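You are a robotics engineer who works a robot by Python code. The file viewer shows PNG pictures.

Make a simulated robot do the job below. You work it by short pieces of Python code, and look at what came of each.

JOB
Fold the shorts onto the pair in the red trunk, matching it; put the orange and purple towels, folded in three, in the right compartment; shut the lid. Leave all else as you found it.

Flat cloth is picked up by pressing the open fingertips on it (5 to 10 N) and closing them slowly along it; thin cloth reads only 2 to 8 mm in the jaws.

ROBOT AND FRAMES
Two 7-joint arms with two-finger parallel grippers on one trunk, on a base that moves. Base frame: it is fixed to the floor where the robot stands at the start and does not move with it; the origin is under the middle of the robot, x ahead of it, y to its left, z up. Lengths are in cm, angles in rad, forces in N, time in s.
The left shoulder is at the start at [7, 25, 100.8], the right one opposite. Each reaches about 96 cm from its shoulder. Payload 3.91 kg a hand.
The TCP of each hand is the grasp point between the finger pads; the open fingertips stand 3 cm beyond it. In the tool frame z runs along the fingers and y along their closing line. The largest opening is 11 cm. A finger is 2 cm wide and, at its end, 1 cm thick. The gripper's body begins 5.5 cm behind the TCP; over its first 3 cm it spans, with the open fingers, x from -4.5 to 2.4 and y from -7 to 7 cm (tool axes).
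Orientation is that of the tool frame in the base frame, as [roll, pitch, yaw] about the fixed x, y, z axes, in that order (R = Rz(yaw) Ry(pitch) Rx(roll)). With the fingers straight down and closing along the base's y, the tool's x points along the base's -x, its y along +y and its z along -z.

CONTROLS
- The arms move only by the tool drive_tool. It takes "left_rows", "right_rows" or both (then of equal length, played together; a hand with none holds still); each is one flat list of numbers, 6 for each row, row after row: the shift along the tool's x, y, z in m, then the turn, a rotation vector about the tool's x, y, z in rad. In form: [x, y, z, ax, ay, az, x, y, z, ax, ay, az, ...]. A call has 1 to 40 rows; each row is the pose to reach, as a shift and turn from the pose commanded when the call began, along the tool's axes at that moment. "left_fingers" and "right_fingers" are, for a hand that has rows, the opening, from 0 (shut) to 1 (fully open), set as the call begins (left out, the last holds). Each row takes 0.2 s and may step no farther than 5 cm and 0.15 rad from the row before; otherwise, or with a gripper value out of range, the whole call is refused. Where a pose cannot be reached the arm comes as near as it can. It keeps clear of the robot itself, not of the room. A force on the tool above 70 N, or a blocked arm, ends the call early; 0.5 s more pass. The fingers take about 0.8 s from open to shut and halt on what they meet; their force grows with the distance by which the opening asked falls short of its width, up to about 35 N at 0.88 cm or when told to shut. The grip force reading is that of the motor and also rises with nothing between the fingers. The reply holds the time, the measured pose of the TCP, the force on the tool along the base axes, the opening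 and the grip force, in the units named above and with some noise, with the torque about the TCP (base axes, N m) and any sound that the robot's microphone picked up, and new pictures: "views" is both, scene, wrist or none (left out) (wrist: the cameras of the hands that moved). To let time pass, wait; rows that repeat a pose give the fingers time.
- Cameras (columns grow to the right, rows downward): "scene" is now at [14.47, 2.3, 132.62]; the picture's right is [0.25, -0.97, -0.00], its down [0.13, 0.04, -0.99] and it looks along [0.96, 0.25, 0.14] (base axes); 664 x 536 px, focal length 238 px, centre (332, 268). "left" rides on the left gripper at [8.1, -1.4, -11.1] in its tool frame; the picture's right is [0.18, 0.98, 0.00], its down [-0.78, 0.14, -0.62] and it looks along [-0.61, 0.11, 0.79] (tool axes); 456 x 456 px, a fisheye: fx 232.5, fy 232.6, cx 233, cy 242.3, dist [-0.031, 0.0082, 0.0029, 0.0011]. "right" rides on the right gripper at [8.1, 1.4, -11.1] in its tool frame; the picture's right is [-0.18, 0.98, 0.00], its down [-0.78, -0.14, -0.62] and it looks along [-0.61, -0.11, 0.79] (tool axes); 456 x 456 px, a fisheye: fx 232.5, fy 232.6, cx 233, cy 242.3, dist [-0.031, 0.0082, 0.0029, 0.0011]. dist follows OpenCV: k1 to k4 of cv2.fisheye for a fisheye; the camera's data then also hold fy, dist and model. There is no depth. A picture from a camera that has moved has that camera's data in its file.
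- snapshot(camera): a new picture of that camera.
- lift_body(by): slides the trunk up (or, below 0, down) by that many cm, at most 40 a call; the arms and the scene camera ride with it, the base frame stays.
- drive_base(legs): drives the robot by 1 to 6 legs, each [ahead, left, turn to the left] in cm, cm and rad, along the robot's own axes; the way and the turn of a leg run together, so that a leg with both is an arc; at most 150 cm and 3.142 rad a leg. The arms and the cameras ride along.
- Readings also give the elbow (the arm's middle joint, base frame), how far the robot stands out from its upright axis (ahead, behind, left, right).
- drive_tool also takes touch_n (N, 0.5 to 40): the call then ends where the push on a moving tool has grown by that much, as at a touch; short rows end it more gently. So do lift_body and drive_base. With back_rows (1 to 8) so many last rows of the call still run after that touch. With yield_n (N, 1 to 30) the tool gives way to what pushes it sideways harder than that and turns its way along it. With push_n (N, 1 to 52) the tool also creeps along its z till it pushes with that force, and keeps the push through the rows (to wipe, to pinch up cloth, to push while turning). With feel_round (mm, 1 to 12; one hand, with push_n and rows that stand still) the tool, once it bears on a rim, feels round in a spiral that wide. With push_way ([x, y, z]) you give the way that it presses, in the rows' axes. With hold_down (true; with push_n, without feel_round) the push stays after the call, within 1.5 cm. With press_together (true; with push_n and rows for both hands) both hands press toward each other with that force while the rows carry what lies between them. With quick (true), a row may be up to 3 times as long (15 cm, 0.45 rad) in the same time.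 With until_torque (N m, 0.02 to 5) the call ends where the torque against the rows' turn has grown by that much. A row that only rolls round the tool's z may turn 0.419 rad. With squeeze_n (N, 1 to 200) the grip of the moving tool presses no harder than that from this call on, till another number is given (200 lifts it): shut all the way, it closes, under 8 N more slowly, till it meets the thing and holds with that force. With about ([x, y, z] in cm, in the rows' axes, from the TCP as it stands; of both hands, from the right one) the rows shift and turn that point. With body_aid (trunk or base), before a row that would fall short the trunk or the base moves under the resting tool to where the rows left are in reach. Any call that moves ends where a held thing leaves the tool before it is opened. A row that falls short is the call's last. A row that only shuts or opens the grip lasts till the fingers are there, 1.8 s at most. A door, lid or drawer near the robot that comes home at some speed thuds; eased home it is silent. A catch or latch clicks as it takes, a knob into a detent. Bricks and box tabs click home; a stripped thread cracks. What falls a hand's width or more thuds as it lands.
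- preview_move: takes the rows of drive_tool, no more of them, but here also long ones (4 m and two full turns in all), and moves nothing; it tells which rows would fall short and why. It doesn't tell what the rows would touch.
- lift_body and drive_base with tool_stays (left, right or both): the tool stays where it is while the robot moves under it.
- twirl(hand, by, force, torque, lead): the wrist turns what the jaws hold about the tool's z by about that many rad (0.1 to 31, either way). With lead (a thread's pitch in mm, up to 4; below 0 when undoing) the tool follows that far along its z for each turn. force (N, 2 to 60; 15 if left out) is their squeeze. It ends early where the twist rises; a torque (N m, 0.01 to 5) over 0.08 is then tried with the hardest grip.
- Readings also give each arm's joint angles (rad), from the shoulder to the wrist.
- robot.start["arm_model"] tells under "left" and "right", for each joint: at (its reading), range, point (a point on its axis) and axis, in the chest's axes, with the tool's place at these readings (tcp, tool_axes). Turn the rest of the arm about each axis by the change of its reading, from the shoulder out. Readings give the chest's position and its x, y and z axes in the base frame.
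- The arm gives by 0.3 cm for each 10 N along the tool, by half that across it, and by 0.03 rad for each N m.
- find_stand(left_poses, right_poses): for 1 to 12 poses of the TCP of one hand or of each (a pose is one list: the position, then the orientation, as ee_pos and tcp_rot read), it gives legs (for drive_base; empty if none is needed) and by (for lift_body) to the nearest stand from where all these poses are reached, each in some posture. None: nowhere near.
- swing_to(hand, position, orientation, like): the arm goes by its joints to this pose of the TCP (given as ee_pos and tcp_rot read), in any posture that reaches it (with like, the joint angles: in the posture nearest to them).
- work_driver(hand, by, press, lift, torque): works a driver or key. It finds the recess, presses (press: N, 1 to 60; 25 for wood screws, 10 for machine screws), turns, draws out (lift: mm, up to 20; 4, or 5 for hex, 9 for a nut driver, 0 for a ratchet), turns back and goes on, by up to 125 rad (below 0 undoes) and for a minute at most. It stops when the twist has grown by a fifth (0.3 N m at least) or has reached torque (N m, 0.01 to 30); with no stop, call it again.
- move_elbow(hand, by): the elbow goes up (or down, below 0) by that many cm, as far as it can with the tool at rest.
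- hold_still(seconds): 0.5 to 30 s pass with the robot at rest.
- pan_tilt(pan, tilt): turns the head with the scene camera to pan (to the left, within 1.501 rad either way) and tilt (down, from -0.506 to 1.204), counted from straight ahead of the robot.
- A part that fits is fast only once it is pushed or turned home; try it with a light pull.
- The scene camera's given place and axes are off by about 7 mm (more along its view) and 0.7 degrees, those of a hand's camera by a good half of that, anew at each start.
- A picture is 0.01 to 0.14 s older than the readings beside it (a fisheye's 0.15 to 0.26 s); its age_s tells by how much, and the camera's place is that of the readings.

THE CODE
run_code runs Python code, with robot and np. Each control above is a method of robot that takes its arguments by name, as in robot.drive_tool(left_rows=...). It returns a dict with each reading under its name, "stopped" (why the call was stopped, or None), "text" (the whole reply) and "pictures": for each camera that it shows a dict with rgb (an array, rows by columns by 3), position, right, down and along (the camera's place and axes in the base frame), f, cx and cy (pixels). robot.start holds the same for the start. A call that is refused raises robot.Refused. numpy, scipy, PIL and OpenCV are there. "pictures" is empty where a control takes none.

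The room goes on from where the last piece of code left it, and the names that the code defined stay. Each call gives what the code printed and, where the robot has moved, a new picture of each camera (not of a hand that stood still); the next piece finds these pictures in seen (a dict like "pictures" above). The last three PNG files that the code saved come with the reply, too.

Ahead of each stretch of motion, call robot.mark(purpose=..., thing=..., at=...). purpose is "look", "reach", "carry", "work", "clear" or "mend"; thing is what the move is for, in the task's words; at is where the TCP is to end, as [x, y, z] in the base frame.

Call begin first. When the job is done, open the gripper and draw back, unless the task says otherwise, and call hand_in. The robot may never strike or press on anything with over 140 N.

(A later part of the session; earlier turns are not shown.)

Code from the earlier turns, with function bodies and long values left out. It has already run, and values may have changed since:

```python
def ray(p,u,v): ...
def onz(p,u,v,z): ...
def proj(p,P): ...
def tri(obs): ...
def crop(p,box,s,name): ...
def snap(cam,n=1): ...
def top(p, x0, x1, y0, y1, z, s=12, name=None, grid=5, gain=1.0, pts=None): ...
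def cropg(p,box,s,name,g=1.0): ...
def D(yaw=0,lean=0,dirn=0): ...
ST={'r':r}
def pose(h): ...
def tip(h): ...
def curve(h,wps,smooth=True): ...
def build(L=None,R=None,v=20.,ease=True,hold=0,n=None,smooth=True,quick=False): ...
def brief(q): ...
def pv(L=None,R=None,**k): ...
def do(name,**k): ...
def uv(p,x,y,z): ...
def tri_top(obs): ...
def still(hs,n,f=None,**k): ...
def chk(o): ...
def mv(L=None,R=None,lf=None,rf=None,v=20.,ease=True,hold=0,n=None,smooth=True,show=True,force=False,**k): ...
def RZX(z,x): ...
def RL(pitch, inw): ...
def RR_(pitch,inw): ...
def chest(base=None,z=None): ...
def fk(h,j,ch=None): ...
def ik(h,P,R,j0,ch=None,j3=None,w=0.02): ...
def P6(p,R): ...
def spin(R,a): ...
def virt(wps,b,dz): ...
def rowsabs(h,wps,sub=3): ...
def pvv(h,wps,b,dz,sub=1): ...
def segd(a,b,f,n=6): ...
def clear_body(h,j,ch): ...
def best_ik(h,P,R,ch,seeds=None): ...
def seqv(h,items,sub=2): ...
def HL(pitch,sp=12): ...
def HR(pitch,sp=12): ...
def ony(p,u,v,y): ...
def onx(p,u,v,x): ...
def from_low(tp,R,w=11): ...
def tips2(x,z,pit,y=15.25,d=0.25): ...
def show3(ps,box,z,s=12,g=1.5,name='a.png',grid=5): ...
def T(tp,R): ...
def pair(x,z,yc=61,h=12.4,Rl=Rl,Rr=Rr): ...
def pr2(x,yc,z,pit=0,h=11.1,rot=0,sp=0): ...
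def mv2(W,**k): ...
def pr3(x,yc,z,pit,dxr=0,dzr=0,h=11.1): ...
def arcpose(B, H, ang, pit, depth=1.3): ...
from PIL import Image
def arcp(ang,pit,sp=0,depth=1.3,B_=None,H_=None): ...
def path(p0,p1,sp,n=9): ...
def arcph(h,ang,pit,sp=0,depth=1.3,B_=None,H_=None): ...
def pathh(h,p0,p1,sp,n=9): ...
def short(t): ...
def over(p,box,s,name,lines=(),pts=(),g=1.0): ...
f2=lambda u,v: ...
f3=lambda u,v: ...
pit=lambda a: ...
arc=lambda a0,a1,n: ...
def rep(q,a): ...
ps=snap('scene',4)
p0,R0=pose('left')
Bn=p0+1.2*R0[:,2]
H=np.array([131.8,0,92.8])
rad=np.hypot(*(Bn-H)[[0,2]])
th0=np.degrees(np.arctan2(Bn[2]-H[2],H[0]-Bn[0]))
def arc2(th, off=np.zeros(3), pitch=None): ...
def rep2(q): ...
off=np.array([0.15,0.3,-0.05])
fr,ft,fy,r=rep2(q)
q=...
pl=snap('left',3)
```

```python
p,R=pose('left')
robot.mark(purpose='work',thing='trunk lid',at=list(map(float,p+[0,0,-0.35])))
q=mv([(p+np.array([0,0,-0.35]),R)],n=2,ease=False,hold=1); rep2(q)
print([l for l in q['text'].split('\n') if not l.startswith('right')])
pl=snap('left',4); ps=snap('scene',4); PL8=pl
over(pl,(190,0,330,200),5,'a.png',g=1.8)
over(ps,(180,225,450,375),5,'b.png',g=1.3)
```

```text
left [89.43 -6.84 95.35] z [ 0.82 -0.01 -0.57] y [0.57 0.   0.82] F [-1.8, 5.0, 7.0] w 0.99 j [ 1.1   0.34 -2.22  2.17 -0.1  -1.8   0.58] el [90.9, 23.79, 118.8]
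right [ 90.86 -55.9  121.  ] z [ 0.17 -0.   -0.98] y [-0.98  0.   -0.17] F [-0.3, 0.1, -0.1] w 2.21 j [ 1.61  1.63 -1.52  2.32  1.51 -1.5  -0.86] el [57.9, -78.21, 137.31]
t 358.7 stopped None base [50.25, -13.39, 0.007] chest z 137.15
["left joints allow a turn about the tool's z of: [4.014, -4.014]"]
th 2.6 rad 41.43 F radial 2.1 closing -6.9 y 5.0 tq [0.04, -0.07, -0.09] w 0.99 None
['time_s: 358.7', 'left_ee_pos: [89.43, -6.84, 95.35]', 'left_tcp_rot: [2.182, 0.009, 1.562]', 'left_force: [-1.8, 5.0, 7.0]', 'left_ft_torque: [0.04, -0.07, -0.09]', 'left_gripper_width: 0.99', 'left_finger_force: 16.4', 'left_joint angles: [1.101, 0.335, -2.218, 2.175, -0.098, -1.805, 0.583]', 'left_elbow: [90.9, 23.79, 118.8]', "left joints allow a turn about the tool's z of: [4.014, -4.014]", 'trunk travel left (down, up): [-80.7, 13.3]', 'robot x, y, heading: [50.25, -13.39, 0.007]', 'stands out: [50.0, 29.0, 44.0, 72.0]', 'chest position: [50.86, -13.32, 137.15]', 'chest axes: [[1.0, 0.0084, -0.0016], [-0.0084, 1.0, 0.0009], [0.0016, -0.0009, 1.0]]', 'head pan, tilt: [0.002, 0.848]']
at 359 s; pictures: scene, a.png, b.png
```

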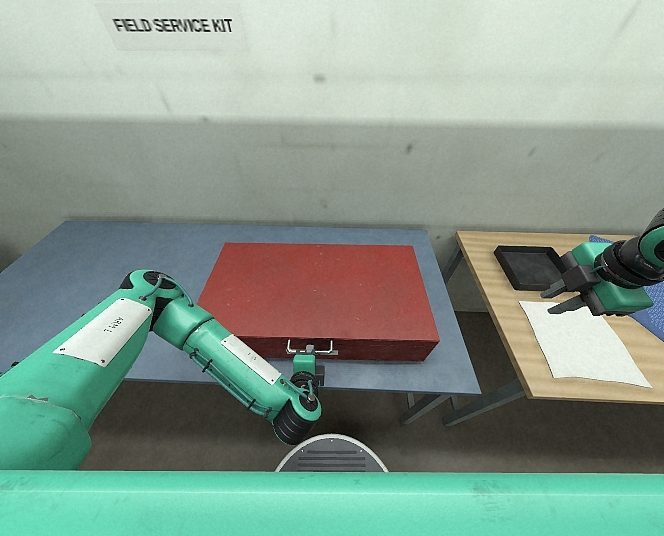

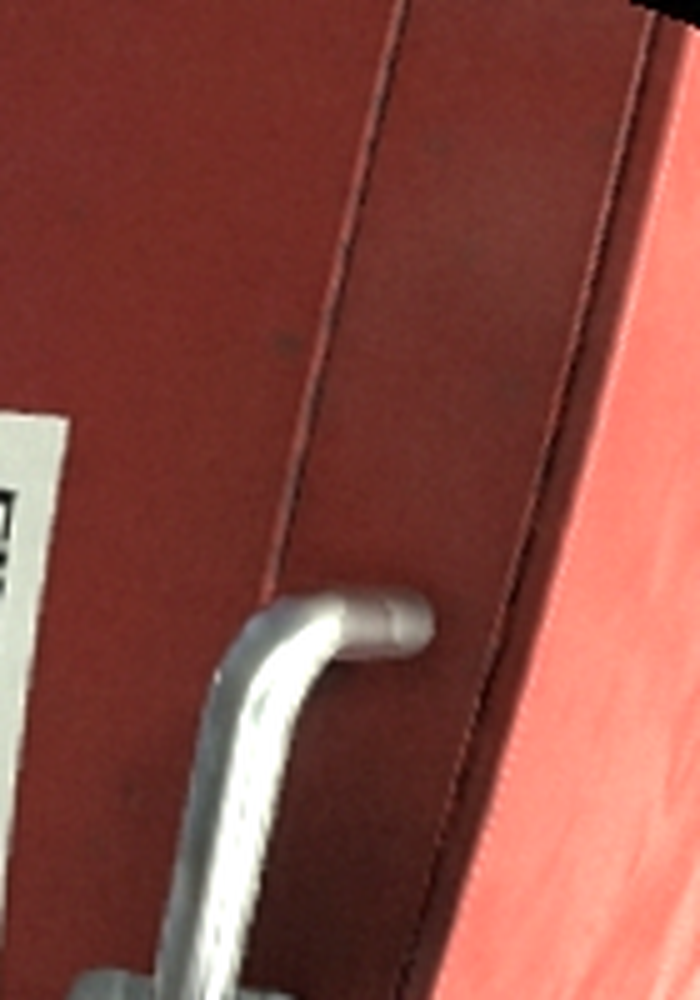

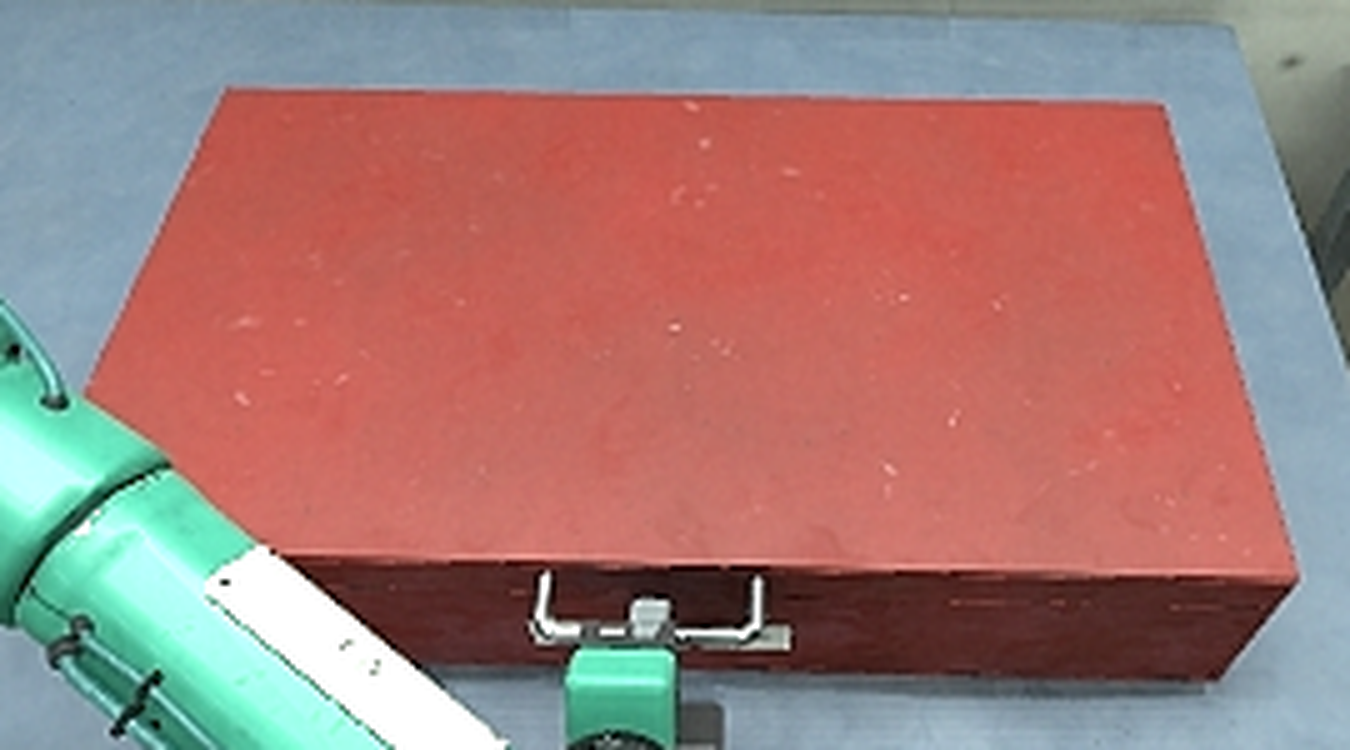

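```python
p,R=pose('left')
w1=(p-4.0*R[:,2]+[0,0.2,0.15],R)
w2=[(np.array([84.,2,105]),HL(40,0)),(np.array([82.,18,116]),HL(20,0))]
pv([w1]+w2)
robot.mark(purpose='clear',thing='trunk lid',at=[82,18,116])
q=mv([(p+[0,0.15,0.15],R)],n=2,ease=False,lf=0.21,squeeze_n=200)
print(q['left_gripper_width'])
if q['left_gripper_width']>1.8:
    q=mv([w1],v=10,ease=False,show=False)
    q=mv(w2,lf=0.7,v=20)
ps=snap('scene',4); PS9=ps
over(ps,(170,215,460,385),4,'b.png',g=1.3)
```

```text
left hand would fall short: row 5, 6, 7, 8, 9, 10, 11, 12 (row 5: joint 4 at its end (1 is at the shoulder); short by 1.3 cm and 0.017 rad; the last pose is in reach with the trunk moved by -25.0 cm; with body_aid the robot looks for a place from which the rows are in reach)
left [89.6  -6.78 95.13] z [ 0.81 -0.02 -0.58] y [0.58 0.01 0.81] F [1.6, 1.0, -0.7] w 2.28 j [ 1.1   0.34 -2.22  2.17 -0.1  -1.79  0.59] el [90.9, 24.01, 118.79]
right [ 90.92 -55.94 120.96] z [ 0.17 -0.   -0.98] y [-0.98  0.   -0.17] F [-0.3, 0.2, 0.0] w 2.21 j [ 1.61  1.63 -1.52  2.32  1.51 -1.51 -0.86] el [57.9, -78.21, 137.31]
t 360.1 stopped None base [50.26, -13.39, 0.007] chest z 137.13
["left joints allow a turn about the tool's z of: [4.014, -4.014]"]
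2.28
Traceback (most recent call last):
  File "code113", line 10, in <module>
    q=mv(w2,lf=0.7,v=20)
  File "code13", line 11, in mv
    if 'fall short' in t: raise RuntimeError(t)
                          ^^^^^^^^^^^^^^^^^^^^^
RuntimeError: left hand would fall short: row 4, 5, 6, 7, 8, 9, 10 (row 4: joint 4 at its end (1 is at the shoulder); short by 3.1 cm and 0.07 rad; the last pose is in reach with the trunk moved by -25.0 cm; with body_aid the robot looks for a place from which the rows are in reach)
at 361 s; pictures: scene, left
```

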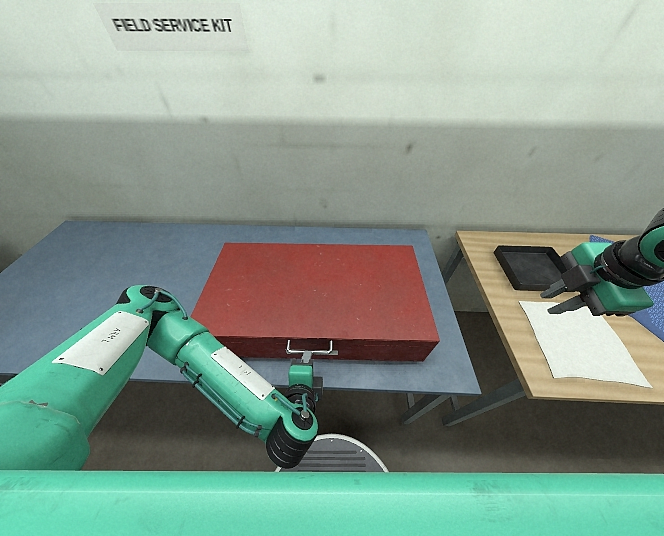

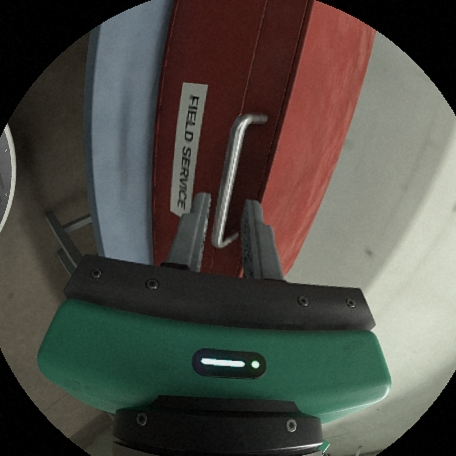

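```python
brief(ST['r'])
p,R=pose('left')
robot.mark(purpose='clear',thing='trunk lid',at=list(map(float,p+[-18,0,0])))
q=do('drive_base',legs=[[-18,0,0]])
ps=snap('scene',4); PS9=ps; pl=snap('left',4); pr=snap('right',4)
over(ps,(170,170,460,340),4,'b.png',g=1.3)
Image.fromarray(np.hstack([pl['rgb'],pr['rgb']])).resize((1824,912),Image.LANCZOS).save('a.png')
```

```text
left [86.21 -6.68 97.73] z [ 0.82 -0.01 -0.58] y [0.58 0.01 0.82] F [1.1, 1.1, -1.0] w 2.28 j [ 1.02  0.36 -2.16  2.27 -0.17 -1.91  0.49] el [89.0, 24.89, 116.3]
right [ 90.91 -55.94 120.96] z [ 0.17 -0.   -0.98] y [-0.98  0.   -0.17] F [-0.3, 0.1, -0.1] w 2.21 j [ 1.61  1.63 -1.52  2.32  1.51 -1.5  -0.86] el [57.9, -78.21, 137.31]
t 361.2 stopped None base [50.26, -13.39, 0.007] chest z 137.15
["left joints allow a turn about the tool's z of: [4.014, -4.014]"]
left [68.28 -6.79 97.78] z [ 0.82 -0.01 -0.58] y [0.58 0.01 0.82] F [1.4, 0.9, -0.8] w 2.28 j [ 1.02  0.36 -2.16  2.27 -0.17 -1.91  0.49] el [71.1, 24.81, 116.4]
right [ 73.11 -56.05 120.96] z [ 0.17 -0.   -0.98] y [-0.98  0.   -0.17] F [0.2, 0.0, -0.3] w 2.21 j [ 1.61  1.62 -1.52  2.32  1.51 -1.5  -0.86] el [40.11, -78.3, 137.33]
t 363.3 stopped None base [33.06, -13.65, 0.006] chest z 137.15
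at 363 s; pictures: scene, right, left, b.png, a.png
```

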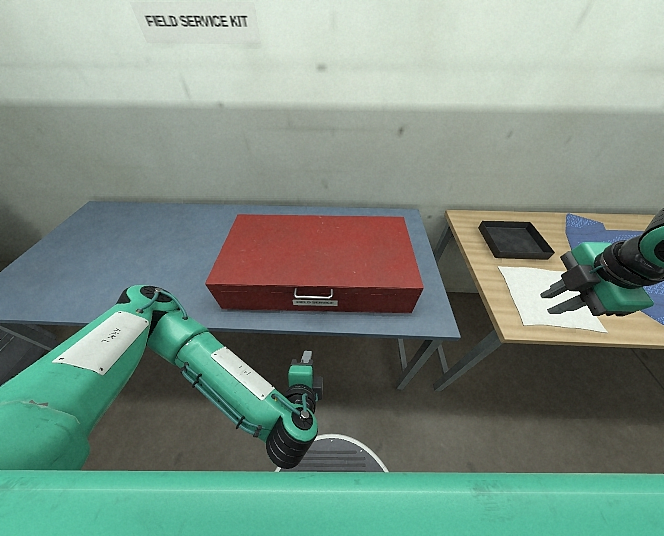

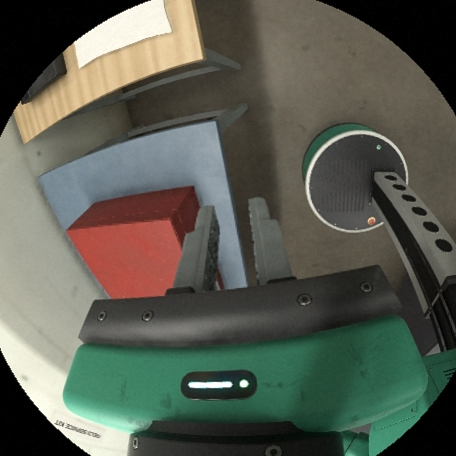

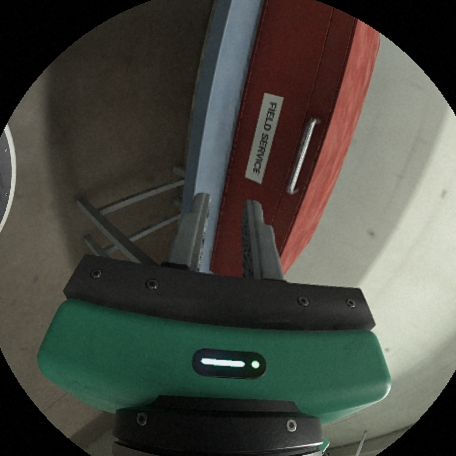

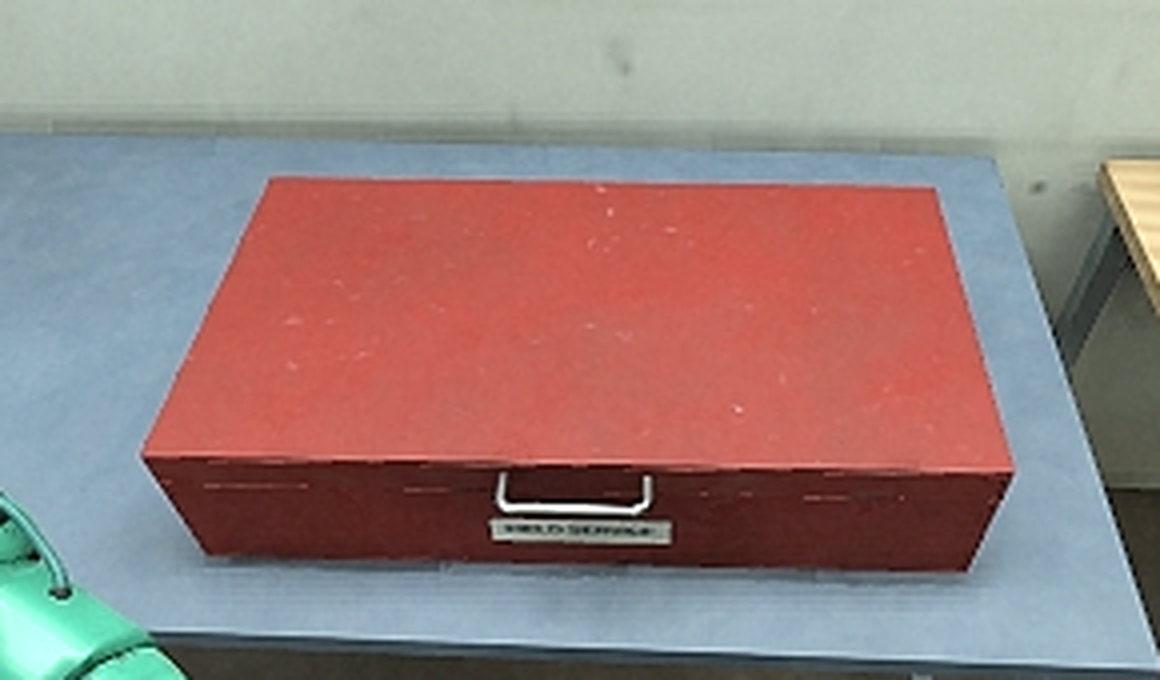

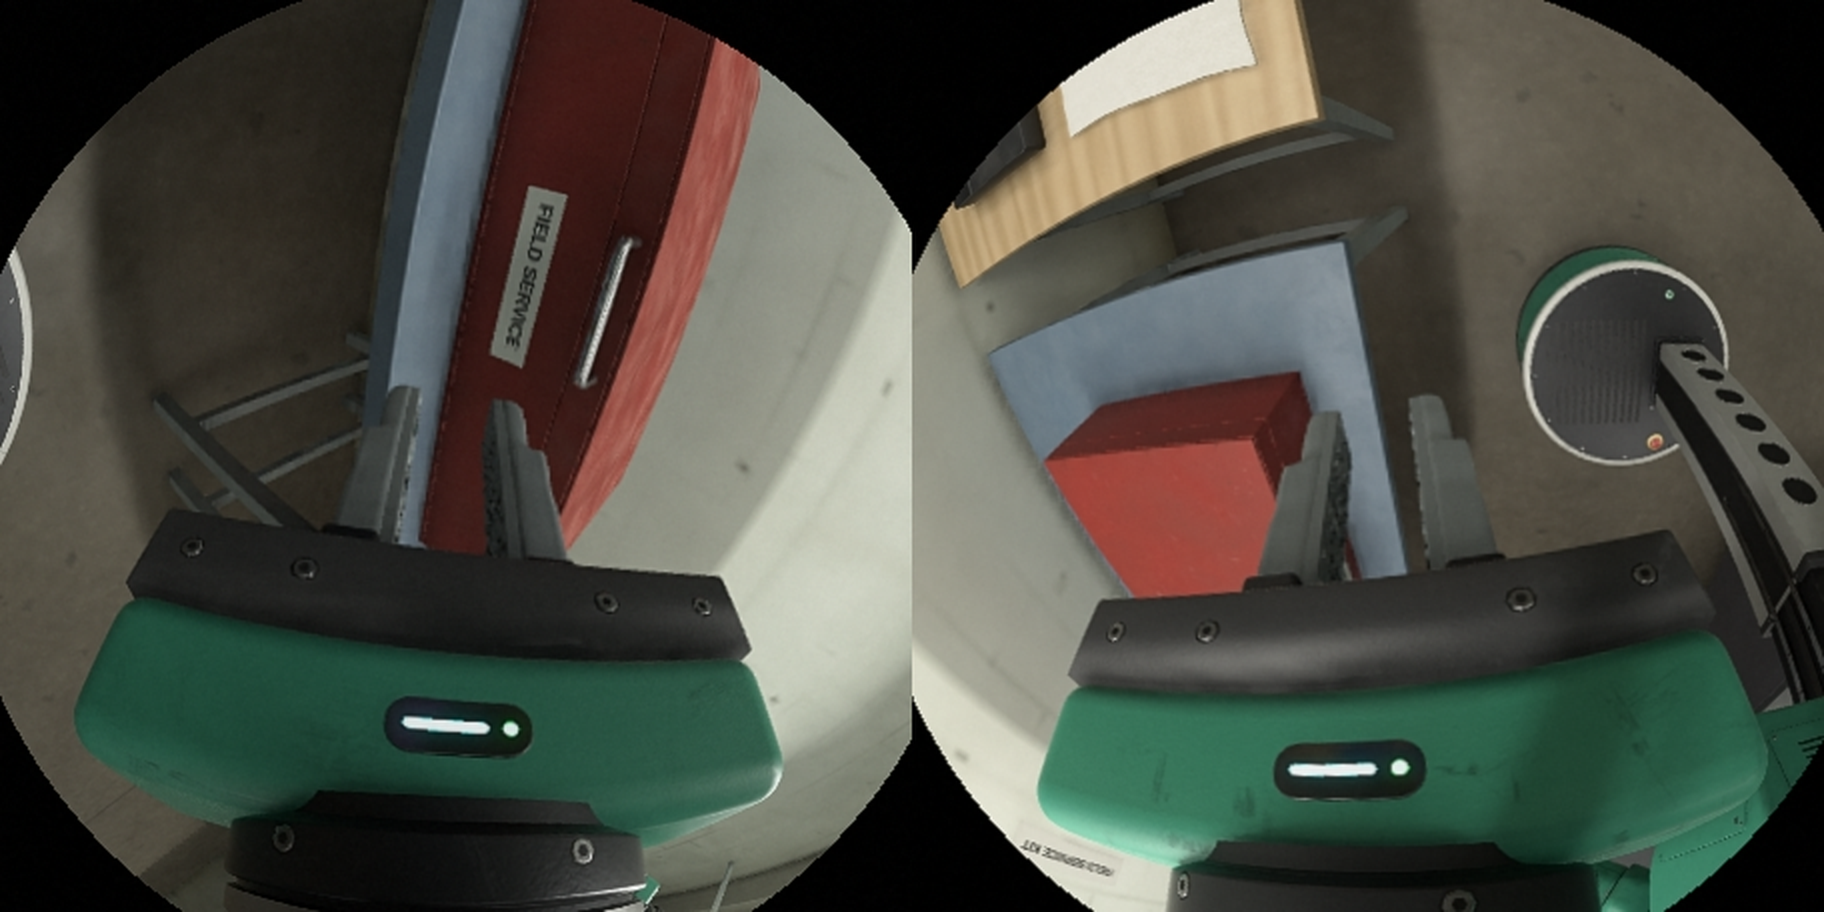

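Request:
hand_in()

```text
Handed in.
```

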